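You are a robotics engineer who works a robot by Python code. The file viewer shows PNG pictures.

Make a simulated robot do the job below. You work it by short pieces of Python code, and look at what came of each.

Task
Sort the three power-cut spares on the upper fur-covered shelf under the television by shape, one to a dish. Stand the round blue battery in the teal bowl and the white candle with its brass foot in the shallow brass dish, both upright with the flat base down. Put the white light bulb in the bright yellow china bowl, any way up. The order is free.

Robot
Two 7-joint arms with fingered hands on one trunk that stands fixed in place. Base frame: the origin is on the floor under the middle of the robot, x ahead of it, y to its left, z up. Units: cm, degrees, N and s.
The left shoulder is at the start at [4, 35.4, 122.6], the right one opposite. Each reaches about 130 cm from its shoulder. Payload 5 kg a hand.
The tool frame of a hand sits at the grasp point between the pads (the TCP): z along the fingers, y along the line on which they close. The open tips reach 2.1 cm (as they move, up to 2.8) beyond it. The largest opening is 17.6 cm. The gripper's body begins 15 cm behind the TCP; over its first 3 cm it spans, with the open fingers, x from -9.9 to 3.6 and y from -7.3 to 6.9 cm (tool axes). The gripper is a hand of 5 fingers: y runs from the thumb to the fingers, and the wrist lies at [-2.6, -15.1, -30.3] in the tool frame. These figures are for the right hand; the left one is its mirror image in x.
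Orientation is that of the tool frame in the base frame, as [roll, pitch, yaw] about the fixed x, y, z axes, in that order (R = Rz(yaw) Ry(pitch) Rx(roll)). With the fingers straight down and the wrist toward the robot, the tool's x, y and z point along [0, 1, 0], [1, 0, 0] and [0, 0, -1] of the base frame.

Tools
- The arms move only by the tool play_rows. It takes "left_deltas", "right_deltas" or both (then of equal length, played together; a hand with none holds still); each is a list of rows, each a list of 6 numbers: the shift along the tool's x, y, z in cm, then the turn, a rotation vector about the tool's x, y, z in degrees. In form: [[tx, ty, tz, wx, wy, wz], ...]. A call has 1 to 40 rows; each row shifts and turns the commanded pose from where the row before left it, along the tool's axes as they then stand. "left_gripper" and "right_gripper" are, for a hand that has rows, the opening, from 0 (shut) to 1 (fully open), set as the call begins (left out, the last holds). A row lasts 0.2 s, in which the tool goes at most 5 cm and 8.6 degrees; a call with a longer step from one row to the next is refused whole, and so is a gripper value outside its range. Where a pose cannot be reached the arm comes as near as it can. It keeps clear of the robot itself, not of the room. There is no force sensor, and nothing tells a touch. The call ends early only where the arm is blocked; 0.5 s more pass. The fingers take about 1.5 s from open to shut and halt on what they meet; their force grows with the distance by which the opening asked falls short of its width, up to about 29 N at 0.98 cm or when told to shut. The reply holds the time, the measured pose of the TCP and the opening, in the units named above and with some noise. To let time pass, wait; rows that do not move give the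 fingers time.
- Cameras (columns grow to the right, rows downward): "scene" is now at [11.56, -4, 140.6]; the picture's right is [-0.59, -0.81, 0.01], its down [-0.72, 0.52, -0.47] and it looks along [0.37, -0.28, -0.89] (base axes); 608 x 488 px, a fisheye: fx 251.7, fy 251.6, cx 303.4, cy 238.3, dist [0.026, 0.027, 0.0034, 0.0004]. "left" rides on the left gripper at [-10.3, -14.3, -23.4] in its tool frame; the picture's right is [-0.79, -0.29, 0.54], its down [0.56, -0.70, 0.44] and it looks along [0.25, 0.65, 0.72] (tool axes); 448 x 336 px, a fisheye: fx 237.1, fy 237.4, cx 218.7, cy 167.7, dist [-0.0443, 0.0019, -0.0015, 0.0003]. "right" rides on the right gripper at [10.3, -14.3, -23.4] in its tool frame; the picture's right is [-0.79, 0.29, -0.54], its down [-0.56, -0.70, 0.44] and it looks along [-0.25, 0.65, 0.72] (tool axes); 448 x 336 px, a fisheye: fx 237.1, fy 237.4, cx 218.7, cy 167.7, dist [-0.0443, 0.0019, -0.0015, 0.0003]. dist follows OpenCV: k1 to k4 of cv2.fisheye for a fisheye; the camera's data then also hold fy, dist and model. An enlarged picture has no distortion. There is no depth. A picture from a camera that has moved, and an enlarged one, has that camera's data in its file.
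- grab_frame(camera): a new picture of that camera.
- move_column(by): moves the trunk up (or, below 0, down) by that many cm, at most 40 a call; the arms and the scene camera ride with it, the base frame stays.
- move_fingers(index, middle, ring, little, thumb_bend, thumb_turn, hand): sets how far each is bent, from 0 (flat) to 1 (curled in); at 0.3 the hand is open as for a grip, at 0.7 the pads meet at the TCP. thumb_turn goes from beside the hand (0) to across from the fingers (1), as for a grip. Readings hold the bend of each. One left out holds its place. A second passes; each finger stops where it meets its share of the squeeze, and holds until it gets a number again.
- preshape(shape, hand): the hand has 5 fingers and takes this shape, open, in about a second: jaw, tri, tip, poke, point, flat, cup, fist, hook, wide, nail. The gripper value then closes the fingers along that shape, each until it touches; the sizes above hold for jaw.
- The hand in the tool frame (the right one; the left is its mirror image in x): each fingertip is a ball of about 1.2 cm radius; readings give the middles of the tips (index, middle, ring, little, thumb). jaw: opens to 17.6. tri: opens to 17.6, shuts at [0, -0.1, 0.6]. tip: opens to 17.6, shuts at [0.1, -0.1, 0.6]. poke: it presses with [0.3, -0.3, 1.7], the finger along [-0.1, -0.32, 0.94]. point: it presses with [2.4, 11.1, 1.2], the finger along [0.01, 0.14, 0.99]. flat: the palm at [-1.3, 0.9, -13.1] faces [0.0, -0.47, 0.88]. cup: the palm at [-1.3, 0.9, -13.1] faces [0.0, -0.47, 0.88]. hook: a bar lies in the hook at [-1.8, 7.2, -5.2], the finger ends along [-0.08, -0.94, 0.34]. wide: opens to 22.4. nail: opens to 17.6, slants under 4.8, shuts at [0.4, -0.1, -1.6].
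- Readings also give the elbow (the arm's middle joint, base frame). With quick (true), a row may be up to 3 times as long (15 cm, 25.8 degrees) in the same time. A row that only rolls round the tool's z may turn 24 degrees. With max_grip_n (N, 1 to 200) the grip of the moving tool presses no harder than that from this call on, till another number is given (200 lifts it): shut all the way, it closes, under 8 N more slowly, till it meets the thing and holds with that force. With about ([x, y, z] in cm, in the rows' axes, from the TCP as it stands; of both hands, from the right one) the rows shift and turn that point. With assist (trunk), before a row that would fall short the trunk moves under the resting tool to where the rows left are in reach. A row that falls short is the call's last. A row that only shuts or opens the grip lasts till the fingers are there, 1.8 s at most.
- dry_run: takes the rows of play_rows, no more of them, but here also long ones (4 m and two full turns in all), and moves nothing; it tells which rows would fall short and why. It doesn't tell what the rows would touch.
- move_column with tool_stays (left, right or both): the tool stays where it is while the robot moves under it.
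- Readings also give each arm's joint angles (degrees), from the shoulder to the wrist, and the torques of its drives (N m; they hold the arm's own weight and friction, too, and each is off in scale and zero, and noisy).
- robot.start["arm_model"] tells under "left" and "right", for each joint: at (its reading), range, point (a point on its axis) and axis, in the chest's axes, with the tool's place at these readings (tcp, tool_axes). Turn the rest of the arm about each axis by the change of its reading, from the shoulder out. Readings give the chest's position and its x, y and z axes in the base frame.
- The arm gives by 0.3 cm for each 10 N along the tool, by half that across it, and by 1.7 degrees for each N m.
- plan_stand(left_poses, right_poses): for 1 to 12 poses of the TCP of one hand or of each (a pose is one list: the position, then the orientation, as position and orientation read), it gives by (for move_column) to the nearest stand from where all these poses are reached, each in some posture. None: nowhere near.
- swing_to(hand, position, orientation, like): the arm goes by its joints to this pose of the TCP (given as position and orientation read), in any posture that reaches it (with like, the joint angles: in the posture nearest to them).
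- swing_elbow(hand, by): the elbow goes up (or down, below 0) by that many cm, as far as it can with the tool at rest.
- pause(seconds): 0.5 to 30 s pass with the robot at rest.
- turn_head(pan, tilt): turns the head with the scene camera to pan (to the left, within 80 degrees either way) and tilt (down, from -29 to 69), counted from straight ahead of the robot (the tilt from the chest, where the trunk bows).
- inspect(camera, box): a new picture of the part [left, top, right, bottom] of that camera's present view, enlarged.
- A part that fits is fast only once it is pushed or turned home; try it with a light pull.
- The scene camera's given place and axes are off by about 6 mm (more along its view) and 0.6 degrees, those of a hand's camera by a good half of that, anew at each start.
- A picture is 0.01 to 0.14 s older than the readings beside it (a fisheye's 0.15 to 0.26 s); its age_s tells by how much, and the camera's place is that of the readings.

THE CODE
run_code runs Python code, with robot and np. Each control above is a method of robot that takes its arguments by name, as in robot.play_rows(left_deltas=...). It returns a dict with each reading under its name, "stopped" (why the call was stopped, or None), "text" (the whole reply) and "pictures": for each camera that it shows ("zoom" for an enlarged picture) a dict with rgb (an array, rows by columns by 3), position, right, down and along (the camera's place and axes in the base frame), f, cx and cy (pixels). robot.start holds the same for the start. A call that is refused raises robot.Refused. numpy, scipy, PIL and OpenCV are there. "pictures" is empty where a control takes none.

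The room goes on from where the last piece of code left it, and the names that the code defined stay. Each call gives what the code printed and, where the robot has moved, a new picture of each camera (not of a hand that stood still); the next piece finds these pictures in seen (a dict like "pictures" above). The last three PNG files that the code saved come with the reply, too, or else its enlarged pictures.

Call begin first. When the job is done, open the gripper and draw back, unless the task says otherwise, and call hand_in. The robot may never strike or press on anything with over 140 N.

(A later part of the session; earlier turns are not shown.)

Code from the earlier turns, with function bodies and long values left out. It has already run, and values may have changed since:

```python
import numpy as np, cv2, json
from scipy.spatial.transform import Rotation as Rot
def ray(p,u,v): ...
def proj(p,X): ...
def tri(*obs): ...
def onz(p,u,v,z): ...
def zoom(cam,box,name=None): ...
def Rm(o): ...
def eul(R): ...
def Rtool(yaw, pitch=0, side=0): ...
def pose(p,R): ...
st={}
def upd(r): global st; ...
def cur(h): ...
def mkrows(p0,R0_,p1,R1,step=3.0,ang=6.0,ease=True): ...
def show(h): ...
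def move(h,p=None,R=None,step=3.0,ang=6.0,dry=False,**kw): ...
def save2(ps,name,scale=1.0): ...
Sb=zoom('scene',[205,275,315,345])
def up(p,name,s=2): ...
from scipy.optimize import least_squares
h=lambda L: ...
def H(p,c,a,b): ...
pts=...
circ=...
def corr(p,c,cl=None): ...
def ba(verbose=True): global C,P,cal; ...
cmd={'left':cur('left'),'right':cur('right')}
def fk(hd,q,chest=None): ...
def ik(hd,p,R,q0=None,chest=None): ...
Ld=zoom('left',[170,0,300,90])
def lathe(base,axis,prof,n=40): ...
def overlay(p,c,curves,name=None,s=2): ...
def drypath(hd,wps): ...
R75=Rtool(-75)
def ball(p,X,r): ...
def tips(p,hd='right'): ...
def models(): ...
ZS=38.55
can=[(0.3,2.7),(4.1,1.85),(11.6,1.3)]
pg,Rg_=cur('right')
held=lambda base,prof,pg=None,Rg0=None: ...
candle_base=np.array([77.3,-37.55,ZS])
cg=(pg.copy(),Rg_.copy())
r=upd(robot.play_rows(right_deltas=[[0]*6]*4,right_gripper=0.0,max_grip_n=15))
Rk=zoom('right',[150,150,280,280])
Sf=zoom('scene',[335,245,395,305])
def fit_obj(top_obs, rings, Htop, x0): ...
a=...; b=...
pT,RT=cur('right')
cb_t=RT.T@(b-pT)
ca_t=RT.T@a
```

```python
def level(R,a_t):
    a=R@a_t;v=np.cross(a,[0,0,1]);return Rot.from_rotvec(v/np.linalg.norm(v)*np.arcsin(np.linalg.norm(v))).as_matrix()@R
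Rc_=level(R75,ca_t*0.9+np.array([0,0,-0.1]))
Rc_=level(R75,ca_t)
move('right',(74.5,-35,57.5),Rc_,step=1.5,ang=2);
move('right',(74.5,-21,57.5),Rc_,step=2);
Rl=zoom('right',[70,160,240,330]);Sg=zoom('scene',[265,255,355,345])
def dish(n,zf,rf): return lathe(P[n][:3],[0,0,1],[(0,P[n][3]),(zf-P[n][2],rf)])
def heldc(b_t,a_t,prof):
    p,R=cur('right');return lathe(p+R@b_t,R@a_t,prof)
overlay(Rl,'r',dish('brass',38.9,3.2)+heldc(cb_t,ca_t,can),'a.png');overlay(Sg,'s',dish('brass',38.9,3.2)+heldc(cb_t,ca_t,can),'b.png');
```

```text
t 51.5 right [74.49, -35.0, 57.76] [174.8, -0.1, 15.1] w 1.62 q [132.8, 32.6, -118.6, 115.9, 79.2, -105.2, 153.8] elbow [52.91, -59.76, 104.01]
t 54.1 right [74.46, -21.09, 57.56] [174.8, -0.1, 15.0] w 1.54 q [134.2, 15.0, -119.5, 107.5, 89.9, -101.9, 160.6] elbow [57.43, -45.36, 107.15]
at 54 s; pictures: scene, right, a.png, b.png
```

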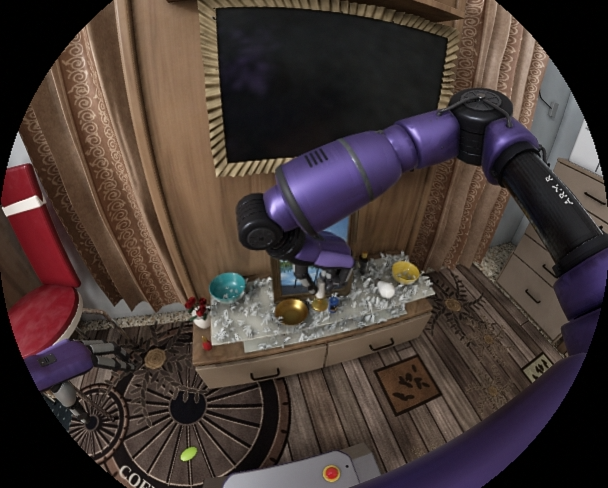

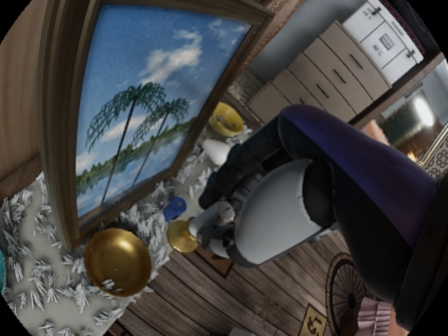

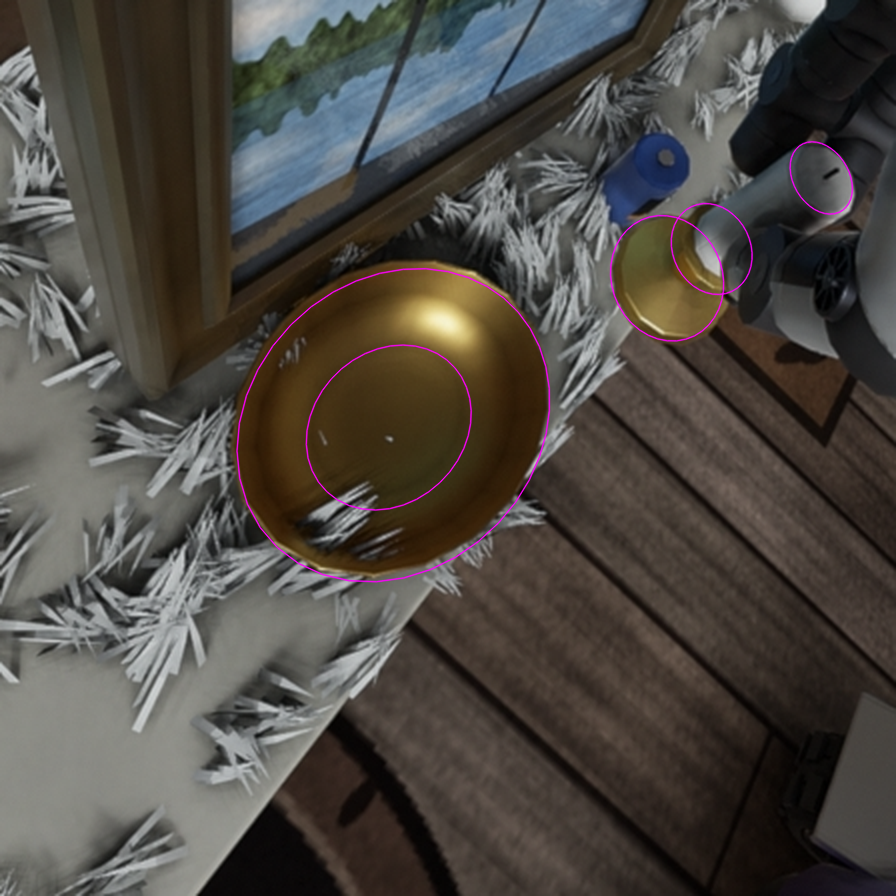

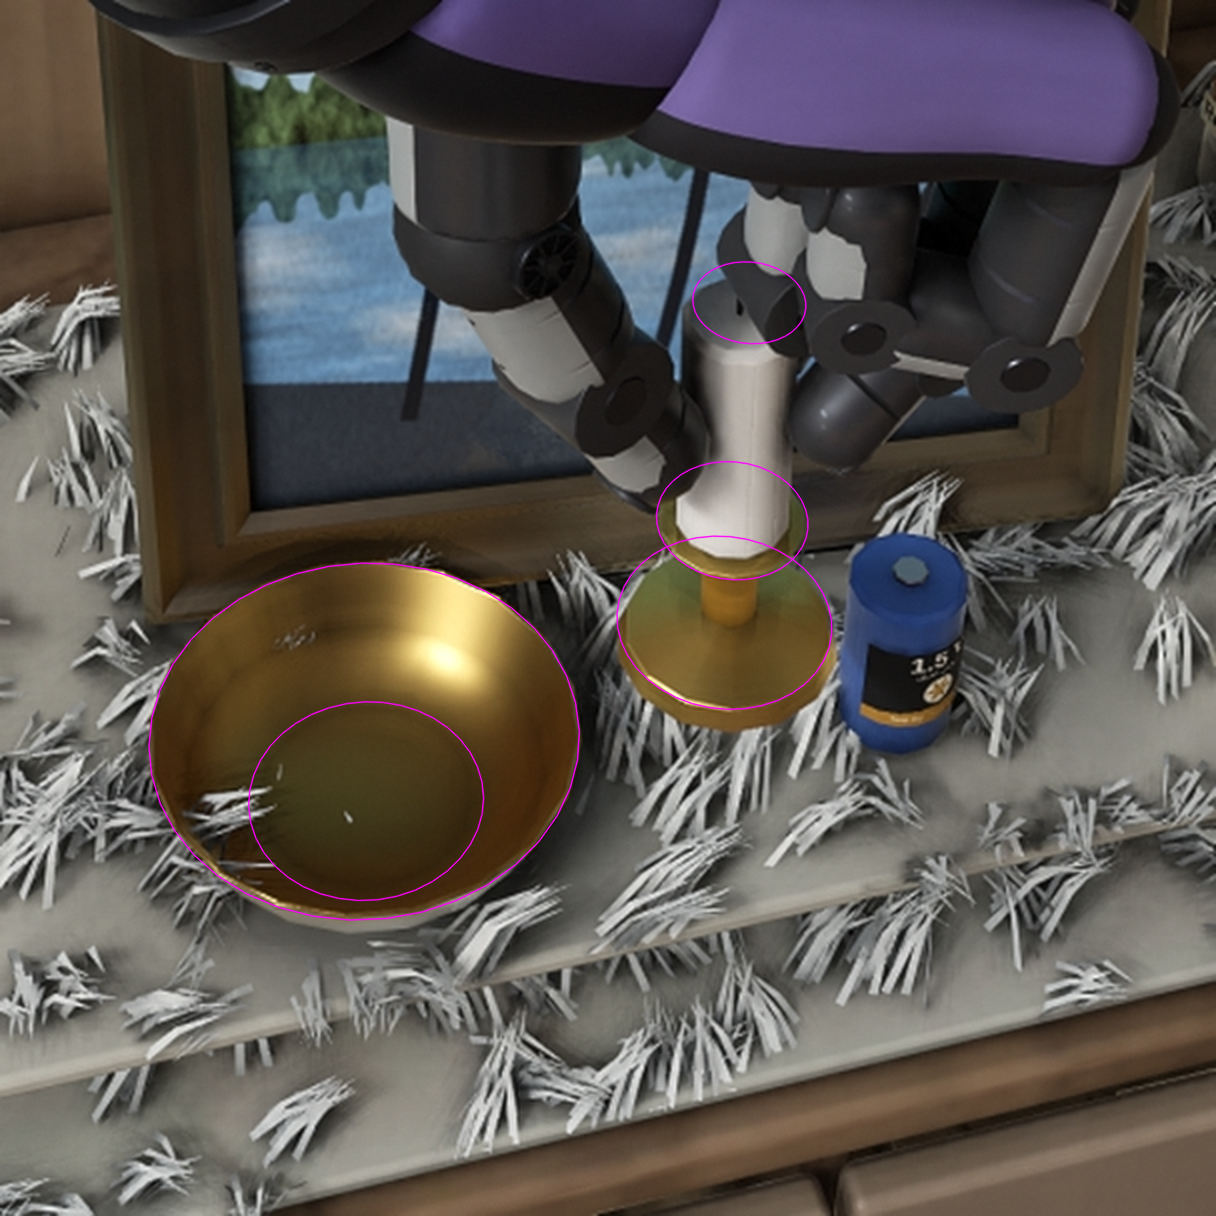

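```python
def tcp_for(base,R,b_t): return np.array(base)-R@b_t
move('right',tcp_for((78.85,-12.75,46),Rc_,cb_t),Rc_,step=1.5);
move('right',tcp_for((78.85,-12.75,40.5),Rc_,cb_t),Rc_,step=1.2);
print(st['right_fingertips'])
Rl=zoom('right',[125,165,265,305]);Sg=zoom('scene',[262,270,327,335])
overlay(Rl,'r',dish('brass',38.9,3.2)+heldc(cb_t,ca_t,can),'a.png');overlay(Sg,'s',dish('brass',38.9,3.2)+heldc(cb_t,ca_t,can),'b.png');
```

```text
t 56.5 right [78.71, -12.86, 55.33] [174.9, 0.3, 15.1] w 1.57 q [130.2, 5.5, -118.0, 94.0, 90.4, -102.6, 157.3] elbow [59.6, -37.11, 104.48]
t 58.6 right [78.64, -12.7, 49.69] [175.0, 0.2, 15.1] w 1.57 q [126.9, 4.3, -120.5, 93.1, 88.1, -99.9, 159.1] elbow [60.63, -36.07, 101.0]
[[1.47, 2.05, 0.68], [-1.44, 1.88, 0.72], [-4.36, -0.64, -11.42], [-6.45, -0.91, -12.3], [0.14, -2.26, 0.55]]
at 59 s; pictures: scene, right, a.png, b.png
```

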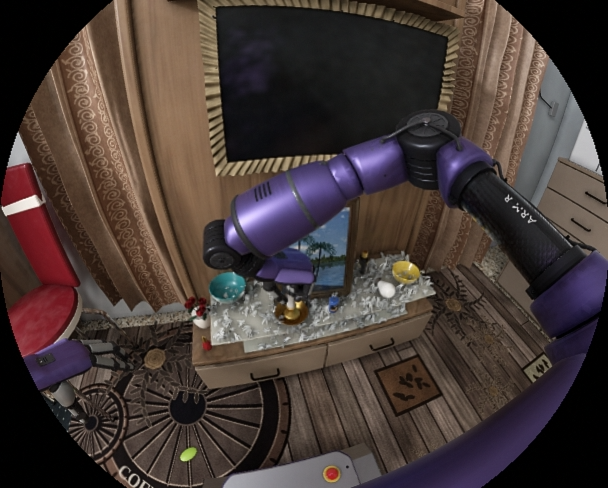

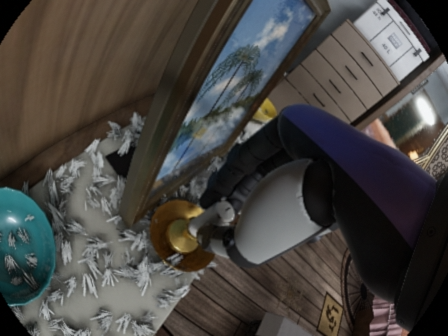

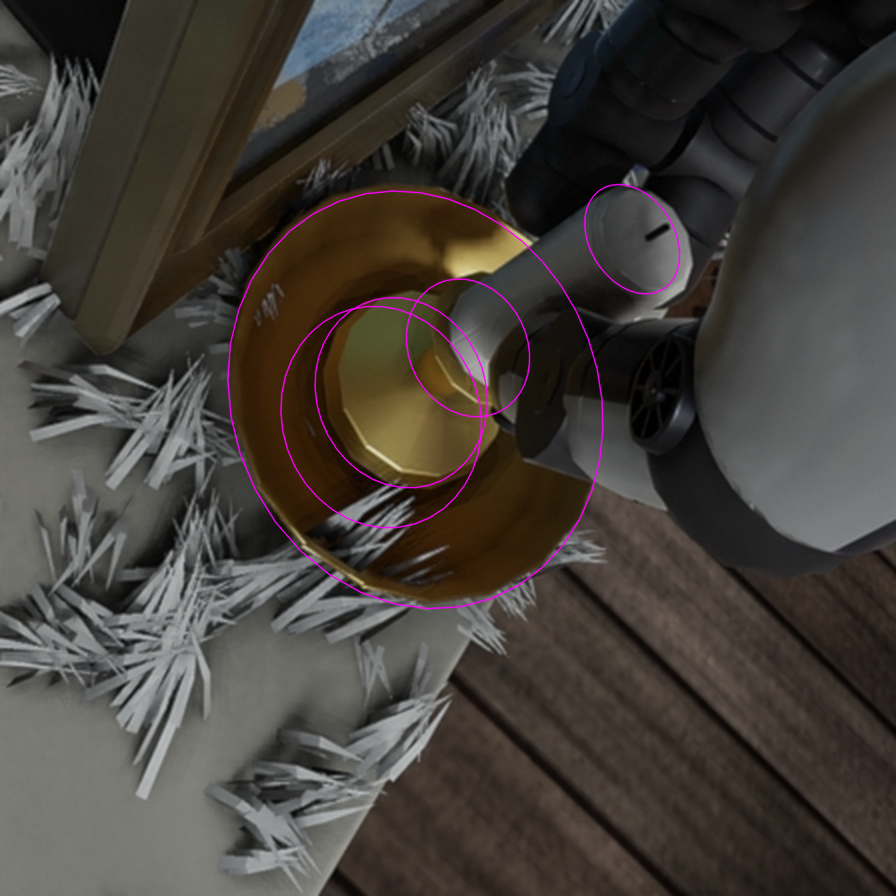

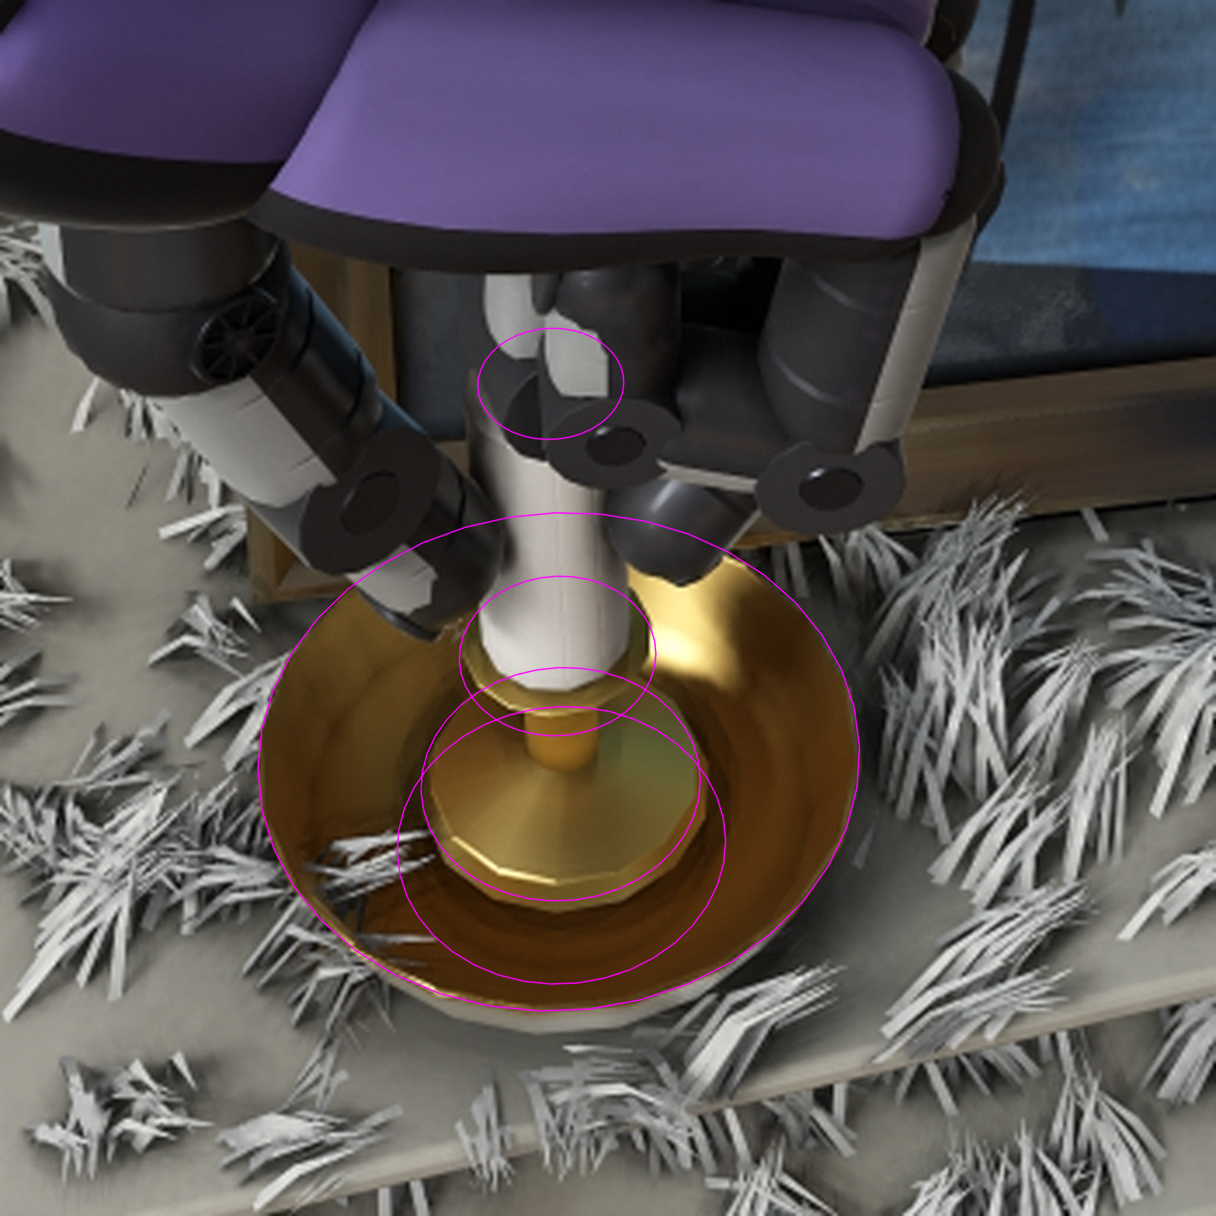

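```python
def shift(a,b,box):
    l,t,r_,bt=box
    A=cv2.GaussianBlur(cv2.cvtColor(a,cv2.COLOR_RGB2GRAY).astype(np.float32),(0,0),1);B=cv2.GaussianBlur(cv2.cvtColor(b,cv2.COLOR_RGB2GRAY).astype(np.float32),(0,0),1)
    m=30;T=A[t:bt,l:r_];res=cv2.matchTemplate(B[t-m:bt+m,l-m:r_+m],T,cv2.TM_CCOEFF_NORMED)
    _,s,_,(x,y)=cv2.minMaxLoc(res);dx=dy=0
    if 0<x<2*m and 0<y<2*m:
        dx=.5*(res[y,x-1]-res[y,x+1])/(res[y,x-1]-2*res[y,x]+res[y,x+1]);dy=.5*(res[y-1,x]-res[y+1,x])/(res[y-1,x]-2*res[y,x]+res[y+1,x])
    return round(float(x+dx-m),1),round(float(y+dy-m),1),round(s,2)
def stepdown(dz,dx=0,dy=0):
    p,R=cmd['right'];rows=mkrows(p,R,p+[dx,dy,-dz],R,10)+[[0]*6]
    upd(robot.play_rows(right_deltas=rows));cmd['right']=(p+[dx,dy,-dz],R)
for i in range(4):
    stepdown(0.35,dx=0.04)
    a=zoom('right',[125,165,265,305]);b=zoom('scene',[262,270,327,335])
    s1=shift(Rl['rgb'],a['rgb'],(312,104,342,128))
    print(cmd['right'][0].round(2),st['right_position'],'wick',s1,'foot in scene',shift(Sg['rgb'],b['rgb'],(225,365,340,450)),st['right_joint torques'],st['right_grip_width'])
    if np.hypot(*s1[:2])>2.5: break
overlay(a,'r',dish('brass',38.9,3.2)+heldc(cb_t,ca_t,can),'a.png');overlay(b,'s',dish('brass',38.9,3.2)+heldc(cb_t,ca_t,can),'b.png');
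```

```text
[ 78.52 -12.78  49.72] [78.62, -12.75, 49.42] wick (0.0, 0.0, 1.0) foot in scene (-0.3, 2.9, 0.99) [64.26, 3.67, 22.73, -9.1, -2.33, -5.1, -0.45] 1.57
[ 78.56 -12.78  49.37] [78.41, -12.81, 49.3] wick (0.0, 0.0, 1.0) foot in scene (0.4, 8.0, 0.98) [64.23, 3.89, 23.37, -9.45, -2.21, -5.3, -0.27] 1.57
[ 78.6  -12.78  49.02] [78.66, -12.74, 48.89] wick (0.0, 0.0, 1.0) foot in scene (1.3, 10.7, 0.97) [66.27, 3.21, 22.91, -8.1, -2.37, -5.29, -0.34] 1.57
[ 78.64 -12.78  48.67] [78.76, -12.72, 48.63] wick (0.4, -0.6, 0.99) foot in scene (0.7, 16.9, 0.92) [64.75, 3.62, 21.91, -8.29, -2.39, -5.12, -0.26] 1.57
at 61 s; pictures: scene, right, a.png, b.png
```

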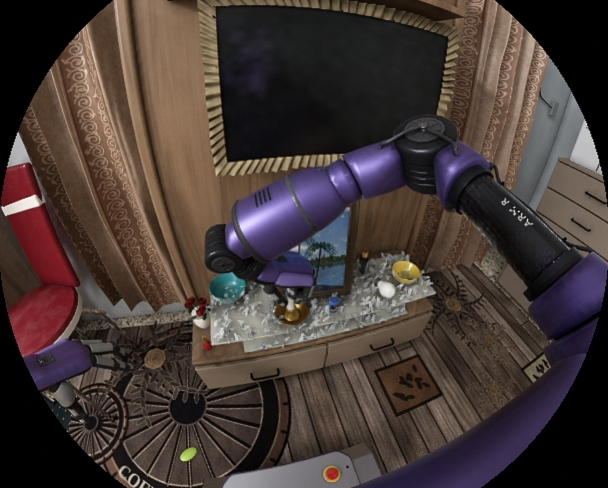

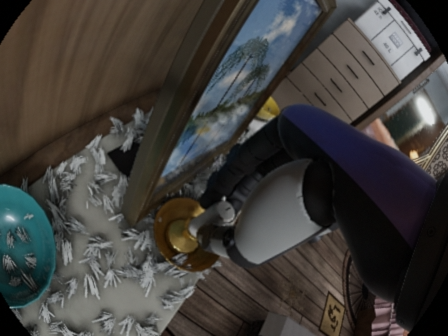

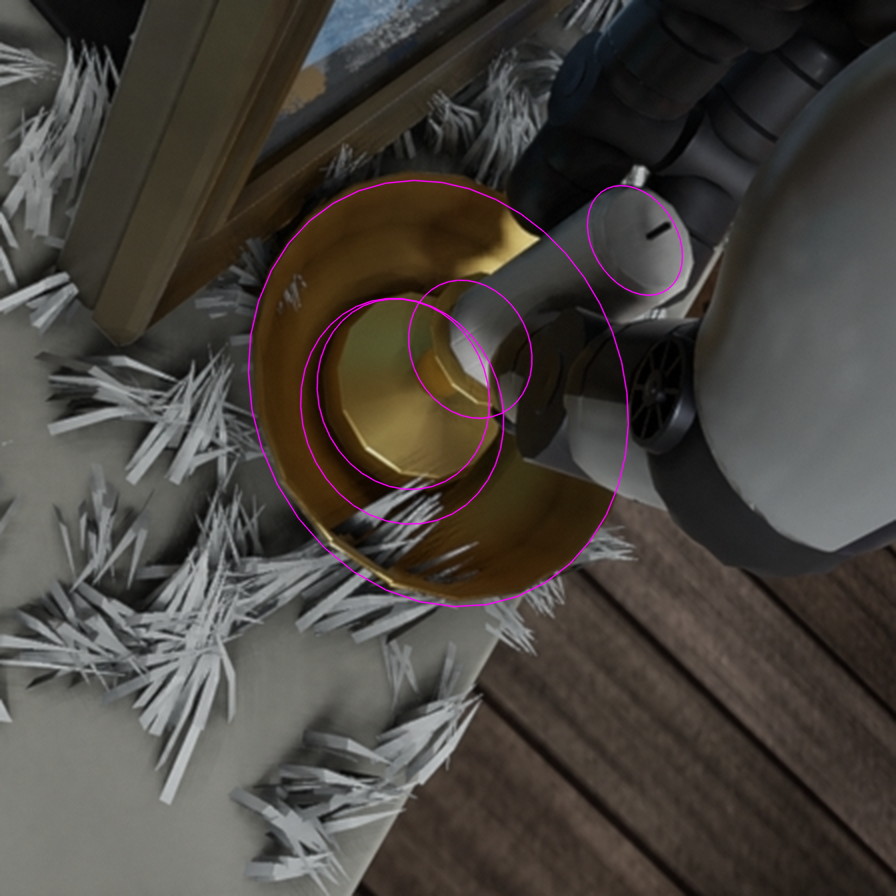

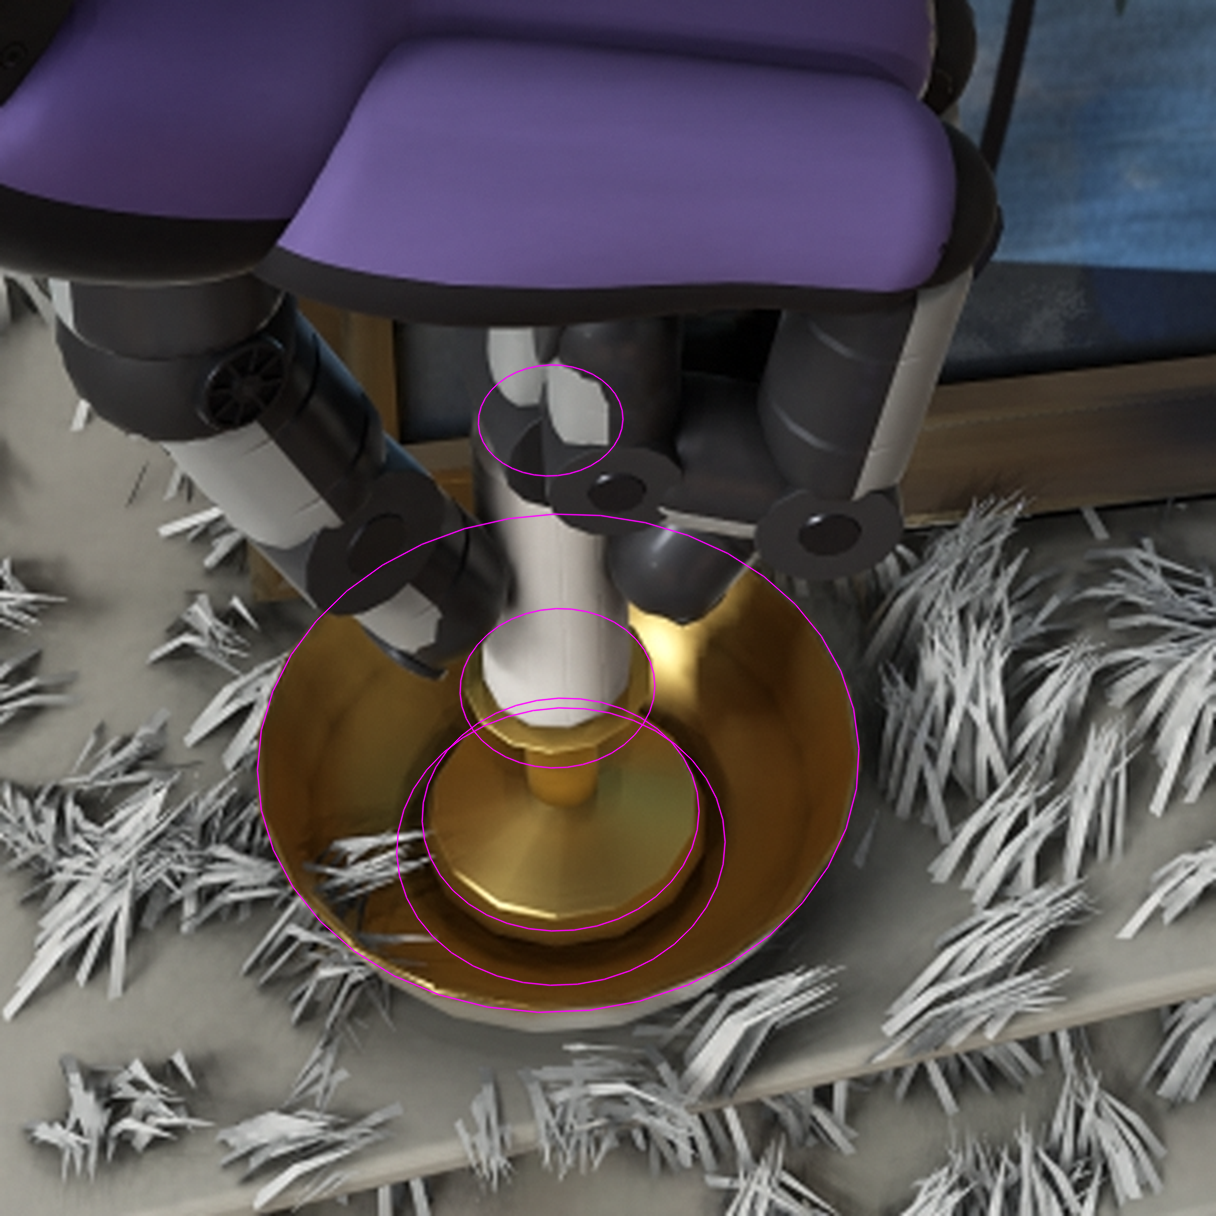

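```python
stepdown(0.25)
a=zoom('right',[125,165,265,305]);b2=zoom('scene',[262,270,327,335])
print(cmd['right'][0].round(2),st['right_position'],'wick',shift(Rl['rgb'],a['rgb'],(312,104,342,128)),'foot in scene',shift(b['rgb'],b2['rgb'],(225,385,340,470)),'hand',shift(b['rgb'],b2['rgb'],(380,240,450,290)),st['right_joint torques'],st['right_grip_width'])
```

```text
[ 78.64 -12.78  48.42] [78.84, -12.76, 48.47] wick (0.4, -0.8, 0.99) foot in scene (-1.8, 2.7, 1.0) hand (-0.9, 3.8, 0.97) [61.88, 2.42, 22.38, -7.21, -1.95, -4.31, -0.55] 1.57
at 62 s; pictures: scene, 120_zoom.png, 121_zoom.png
```

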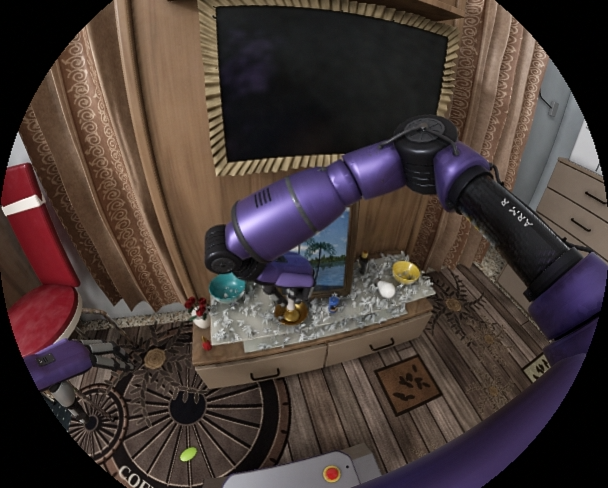

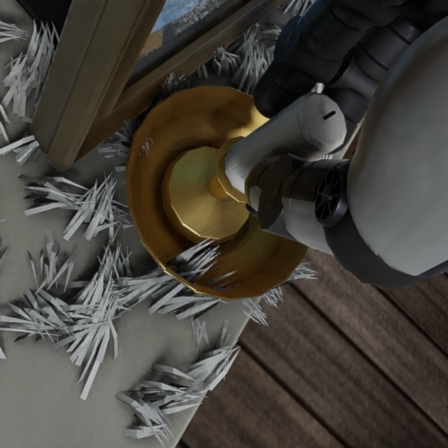

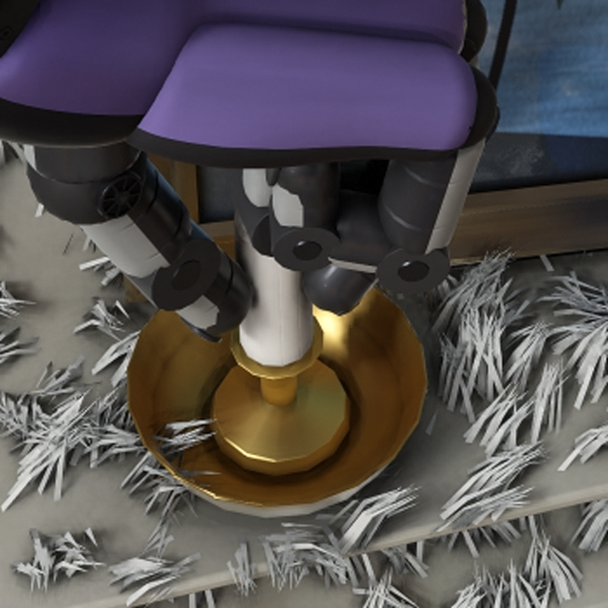

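```python
upd(robot.play_rows(right_deltas=[[0]*6]*3,right_gripper=0.0,max_grip_n=5))
upd(robot.play_rows(right_deltas=[[0]*6]*4,right_gripper=0.17))
r=upd(robot.play_rows(right_deltas=[[0]*6]*4,right_gripper=0.33));print(r['right_fingertips'],r['right_grip_width'])
a=zoom('right',[125,165,265,305]);b2=zoom('scene',[262,270,327,335])
```

```text
[[1.57, 4.16, 0.72], [-1.49, 4.25, 0.71], [-4.43, -1.17, -9.65], [-6.32, -1.44, -10.8], [-0.09, -4.3, 0.57]] 5.79
at 66 s; pictures: scene, right, 126_zoom.png, 127_zoom.png
```

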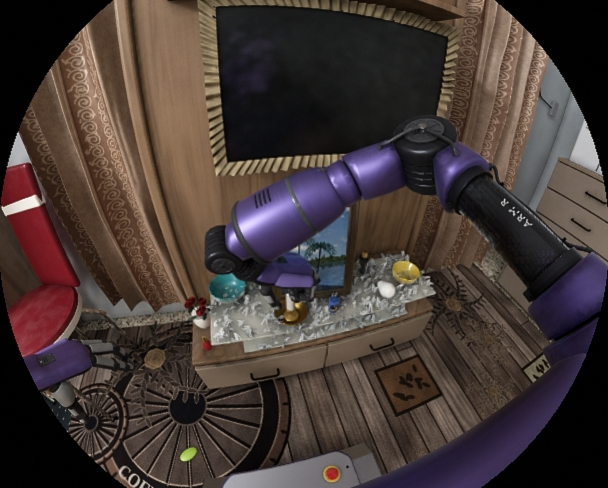

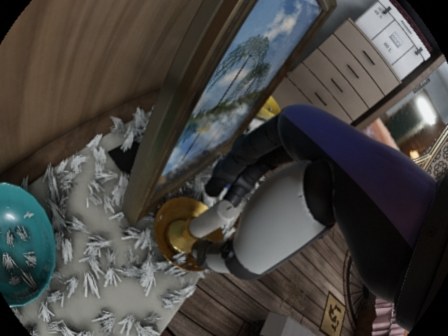

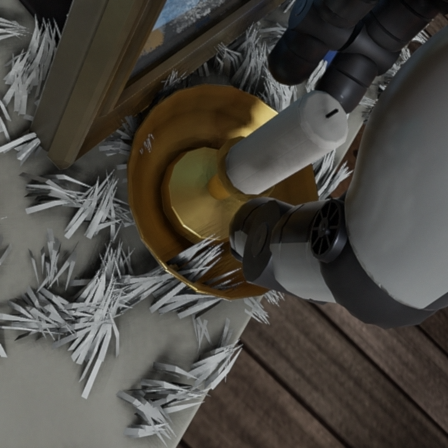

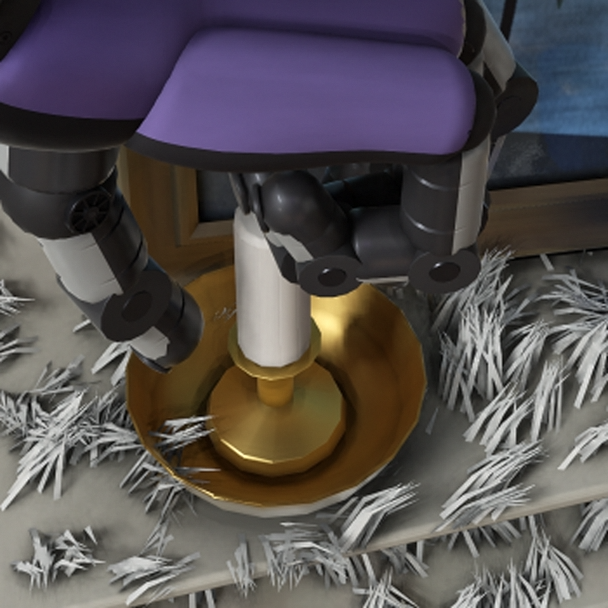

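```python
p=cmd['right'][0]
move('right',p+[0,0,9],Rc_,step=1.3);
Rm_=zoom('right',[0,130,130,320]);Sh=zoom('scene',[195,255,325,345])
move('right',(80,2,58),Rc_,step=2);
Rn=zoom('right',[10,90,190,270])
up(Rm_,'a.png');overlay(Rn,'r',dish('teal',39,3.8),'b.png');overlay(Sh,'s',dish('teal',39,3.8),'c.png')
print('board corner',tri((corr(Sb,'s'),93,196),(corr(Ld,'l'),39,434)))
print('mat corner',tri((corr(Sb,'s'),91,215),(corr(Ld,'l'),58,426)))
```

```text
t 68.1 right [78.66, -12.86, 57.37] [175.1, 0.0, 15.2] w 5.79 q [131.9, 5.6, -118.0, 94.3, 91.8, -102.5, 156.6] elbow [59.05, -37.09, 106.04]
t 70.8 right [80.05, 2.11, 57.94] [174.8, 0.1, 15.1] w 5.78 q [120.0, -7.7, -104.3, 74.3, 82.7, -115.7, 152.6] elbow [60.1, -25.34, 96.33]
board corner (array([104.24,  15.88,  37.97]), [0.03, 0.03])
mat corner (array([100.82,  15.53,  38.58]), [0.59, 0.59])
at 71 s; pictures: scene, right, a.png, b.png, c.png
```

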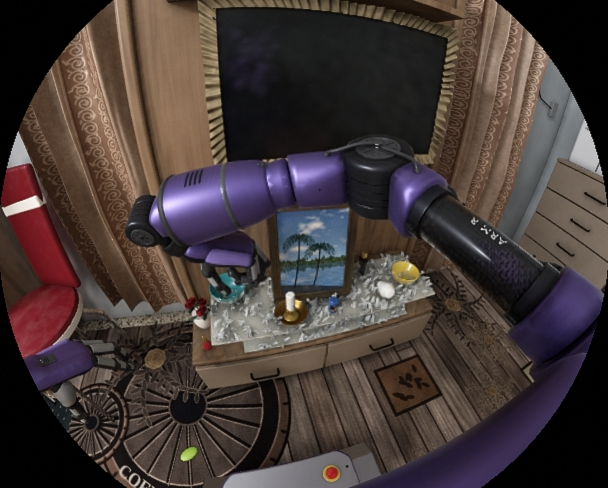

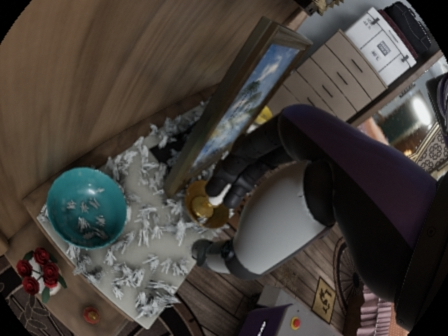

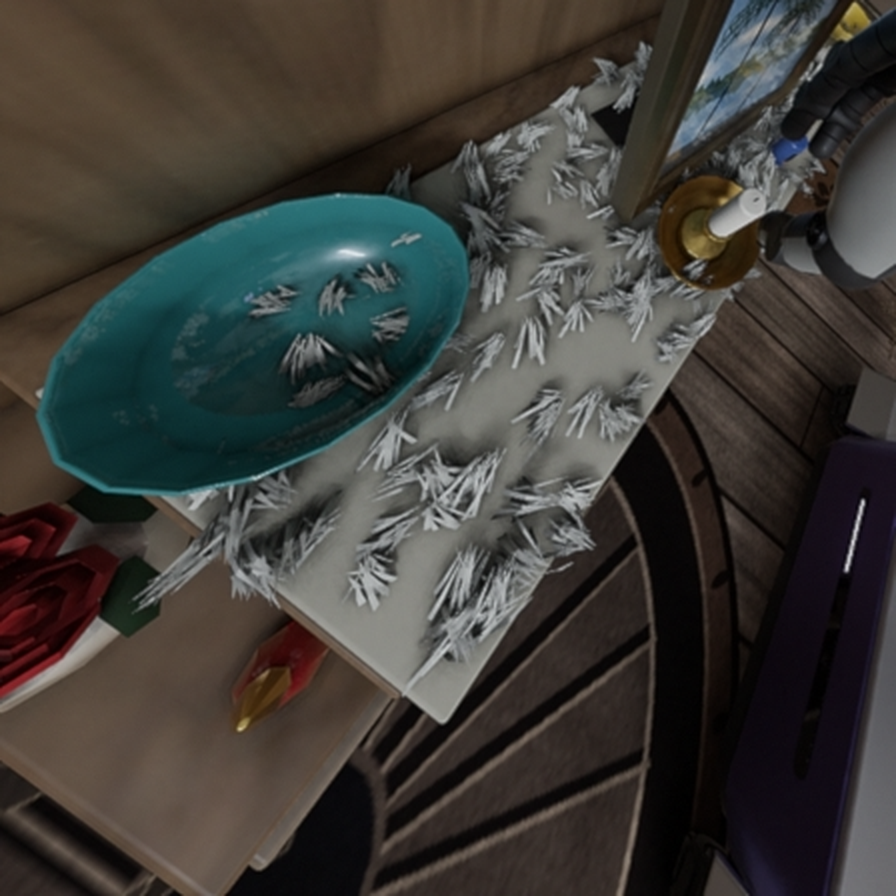

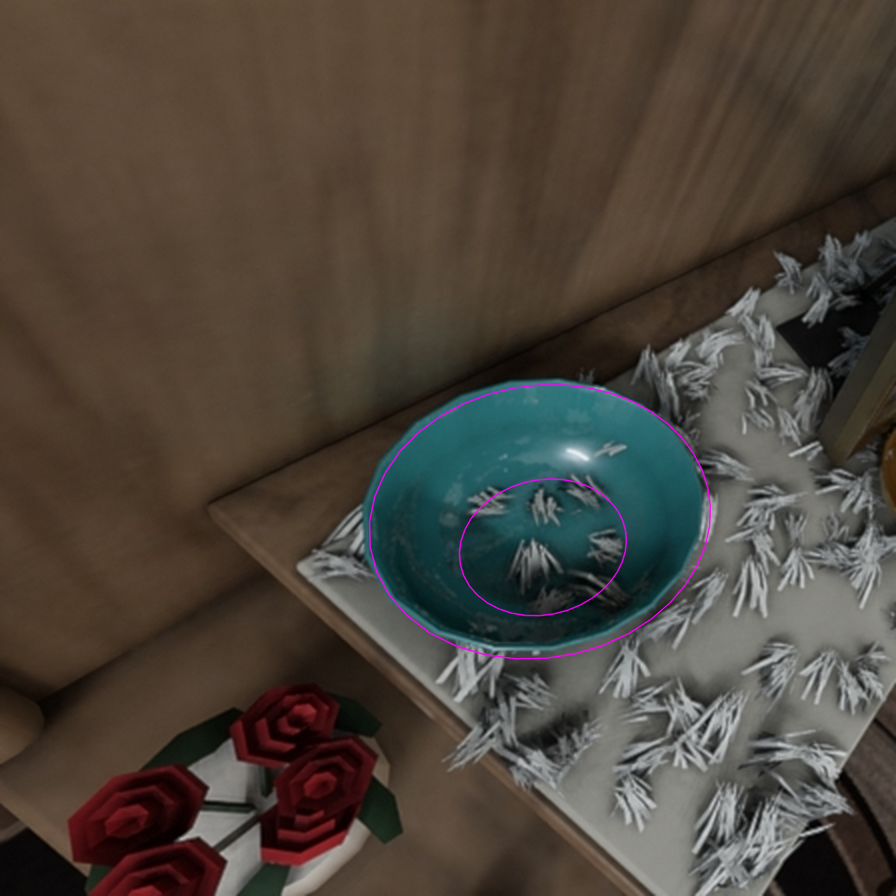

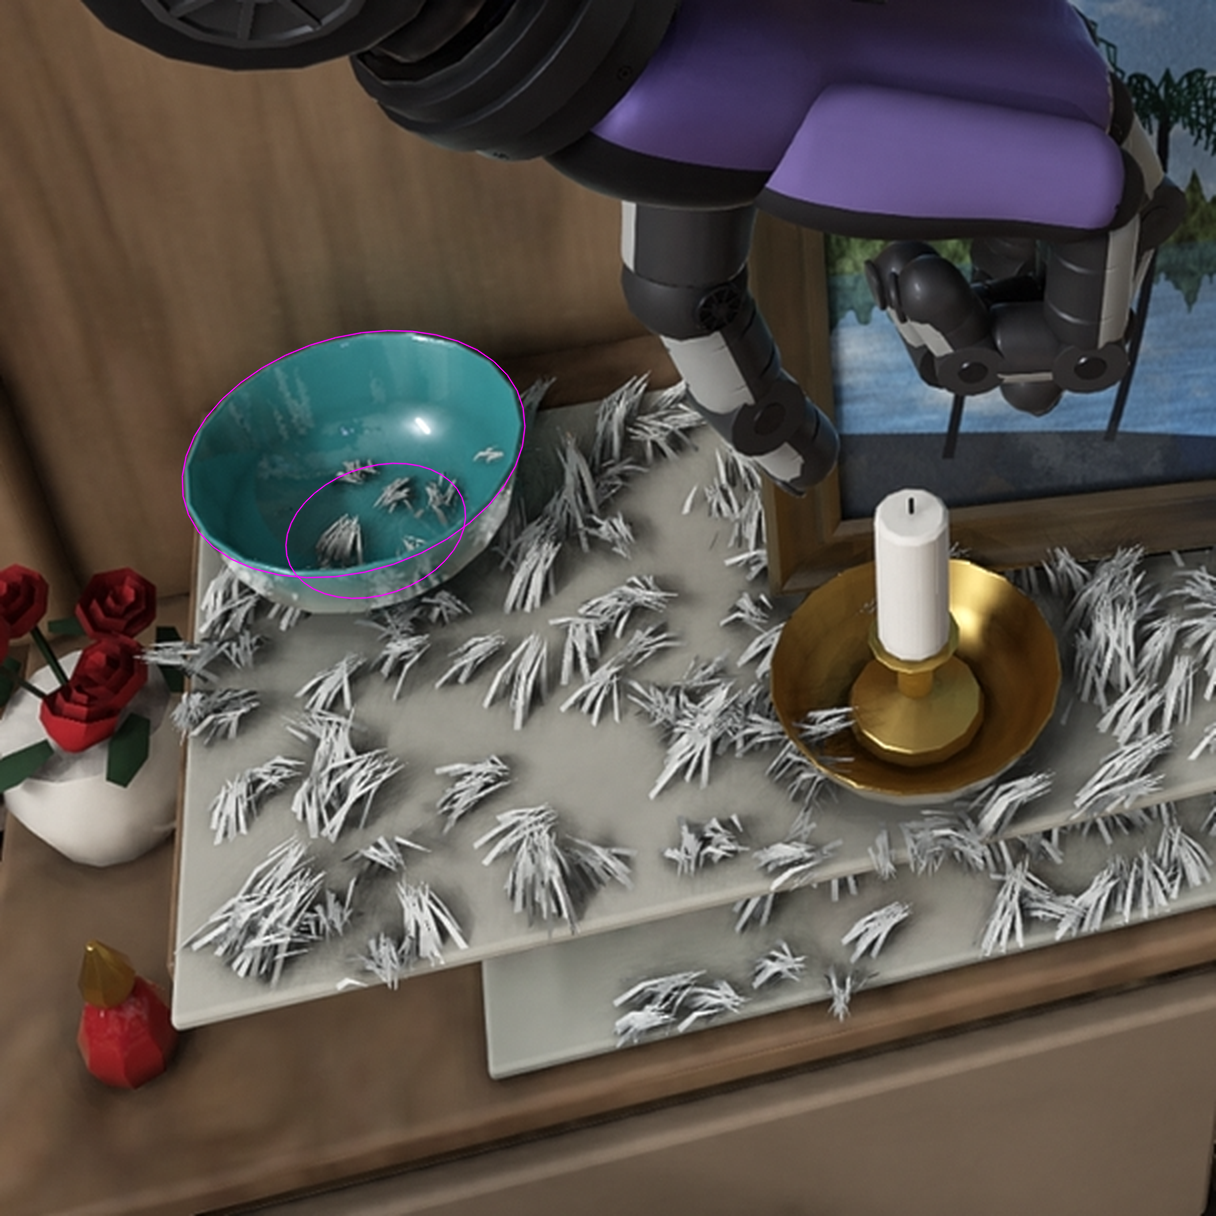

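```python
q=corr(Rn,'r');print(onz(q,105,252,38),onz(q,447,89,38))
circ['teal']+=[(Rn,'r',h([(363,520),(378,468),(420,420),(480,388),(540,379),(600,385),(660,415),(700,462),(711,515),(695,570),(650,620),(590,646),(520,651),(450,642),(395,605),(370,565)])),
 (Sh,'s',h([(186,480),(205,425),(260,370),(330,339),(400,333),(470,346),(515,385),(524,430),(505,485),(460,535),(390,569),(310,578),(240,565),(200,530)]))]
pts['batt']+=[H(Sg,'s',0,0)][:0]+[H(Rl,'r',0,0)][:0]
ba()
RB=Rtool(-81,4,2);RT_=Rtool(-50,4,2)
drypath('right',[((75,-5,57),Rc_),((74,-27.7,56),RB),((77.9,-27.7,49),RB),((77.9,-27.7,43.2),RB),((77.9,-27.7,49),RB),((74,-27.7,58),RB),((74,-5,58),Rtool(-60,4,2)),((82,8.3,56),RT_),((94,8.3,53),RT_),((94,8.3,43.6),RT_)])
for p,R in [((77.9,-27.7,43.2),RB),((94,8.3,43.6),RT_),((94,8.3,53),RT_)]:
    qq,e,js=ik('right',np.array(p),R);print(qq.round(0),e,js[3].round(0),js[5].round(0))
```

```text
[104.65  16.08  38.  ] [104.02 -41.87  38.  ]
s [-0.64  0.18  0.01 -0.17  0.58 -0.29]
l [-0.12  0.02  0.36  0.01  0.32  0.49]
r [-0.08 -0.16 -0.19 -0.06 -0.06  0.12]
batt [ 77.97 -27.73  44.62] [0.39, 0.07, 0.1, 0.05, 0.04, 0.07, 0.06, 0.21, 0.1, 0.08, 0.23, 0.22]
candle [ 77.26 -37.72  50.22] [0.38, 0.07, 0.12, 0.08, 0.14, 0.17, 0.09, 0.21, 0.31]
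fBRin [ 83.86 -33.56  42.52] [0.08, 0.09, 0.05, 0.16, 0.1, 0.11, 0.26, 0.18]
fBLin [ 86.44 -11.13  42.52] [0.03, 0.04, 0.12, 0.24, 0.11]
palm1 [ 86.59 -15.92  44.81] [0.05, 0.08, 0.08, 0.01, 0.08]
palm2 [ 85.85 -22.74  44.77] [0.13, 0.09, 0.03, 0.11, 0.1]
shelfFL [73.14 15.71 38.57] [0.31, 0.06, 0.1, 0.13]
lowFL [75.74  6.31 25.77] [0.25, 0.07, 0.24, 0.29, 0.07, 0.23]
bulbend [ 76.7  -49.98  41.65] [0.35, 0.1, 0.12, 0.14, 0.03, 0.16, 0.49]
fTL [92.96 -9.23 77.22] [0.54, 0.06, 0.47]
fTR [ 89.56 -37.63  76.82] [0.24, 0.09, 0.43]
fBL [85.75 -7.94 39.75] [0.29, 0.09, 0.16]
fBR [ 81.46 -35.99  41.4 ] [0.33, 0.39, 0.04]
bulbneck [ 82.99 -49.15  42.96] [0.07, 0.1, 0.4, 0.14]
lowFR [ 75.45 -63.45  25.67] [0.1, 0.16, 0.17, 0.17]
teal [94.05  8.16 44.13  7.02] [0.1, 0.17, 0.35, 0.15, 0.1, 0.1]
brass [ 78.81 -12.72  41.75   5.75] [0.12, 0.09, 0.11, 0.17]
yellow [ 84.56 -62.46  43.48   5.91] [0.1, 0.05, 0.29, 0.13, 0.08, 0.41]
every row is in reach
right fingertips at the last pose, as now bent (base frame): [[97.9, 6.0, 43.2], [95.6, 4.0, 43.1], [89.2, 6.6, 52.9], [87.5, 5.6, 53.9], [91.4, 11.5, 42.7]]
[ 120.   20. -123.   99.   77.  -97.  162.] 0.011049459224778957 [ 59. -49.  96.] [ 72. -11.  72.]
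[101. -13. -98.  50.  48. -96. 117.] 0.01368101579272718 [ 58. -20.  82.] [80. 19. 73.]
[ 112.  -12. -103.   55.   61.  -97.  119.] 0.011700437453647794 [ 59. -21.  90.] [80. 19. 82.]
at 71 s; pictures: scene
```

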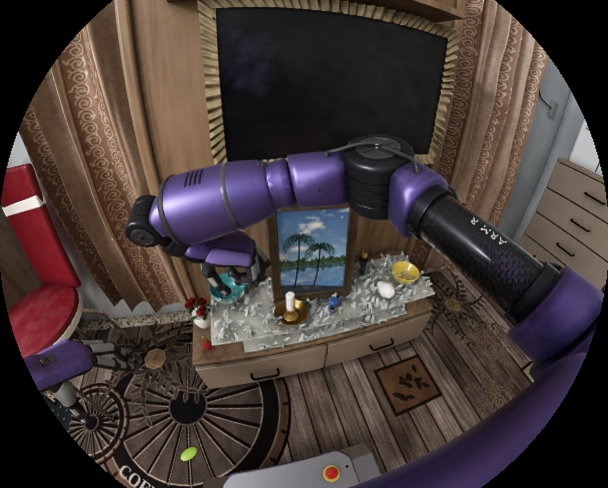

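```python
move('right',(75,-5,58),Rc_,step=2.5);
move('right',(74,-27.7,57),RB,step=2.5);
move('right',(77.9,-27.8,48.5),RB,step=1.5);
bat=[(0,1.55),(5.9,1.55)]
def batm(): return lathe([*P['batt'][:2],ZS],[0,0,1],bat)
Ri=zoom('right',[140,150,280,290]);Se=zoom('scene',[295,245,375,325])
overlay(Ri,'r',batm()+tips(Ri),'a.png');overlay(Se,'s',batm()+tips(Se),'b.png');
```

```text
t 72.6 right [75.02, -4.77, 57.7] [175.2, -0.3, 15.1] w 5.78 q [128.3, -0.1, -110.4, 91.7, 91.8, -109.6, 161.5] elbow [60.15, -32.0, 102.19]
t 75.6 right [74.04, -27.77, 57.02] [176.0, -2.1, 9.2] w 5.78 q [137.6, 21.2, -123.5, 111.9, 90.1, -99.2, 164.5] elbow [55.5, -50.67, 108.34]
t 77.8 right [77.67, -27.82, 48.53] [175.7, -1.9, 9.2] w 5.78 q [130.6, 18.4, -127.0, 104.4, 84.7, -95.0, 163.2] elbow [58.01, -48.85, 102.73]
at 78 s; pictures: scene, right, a.png, b.png
```

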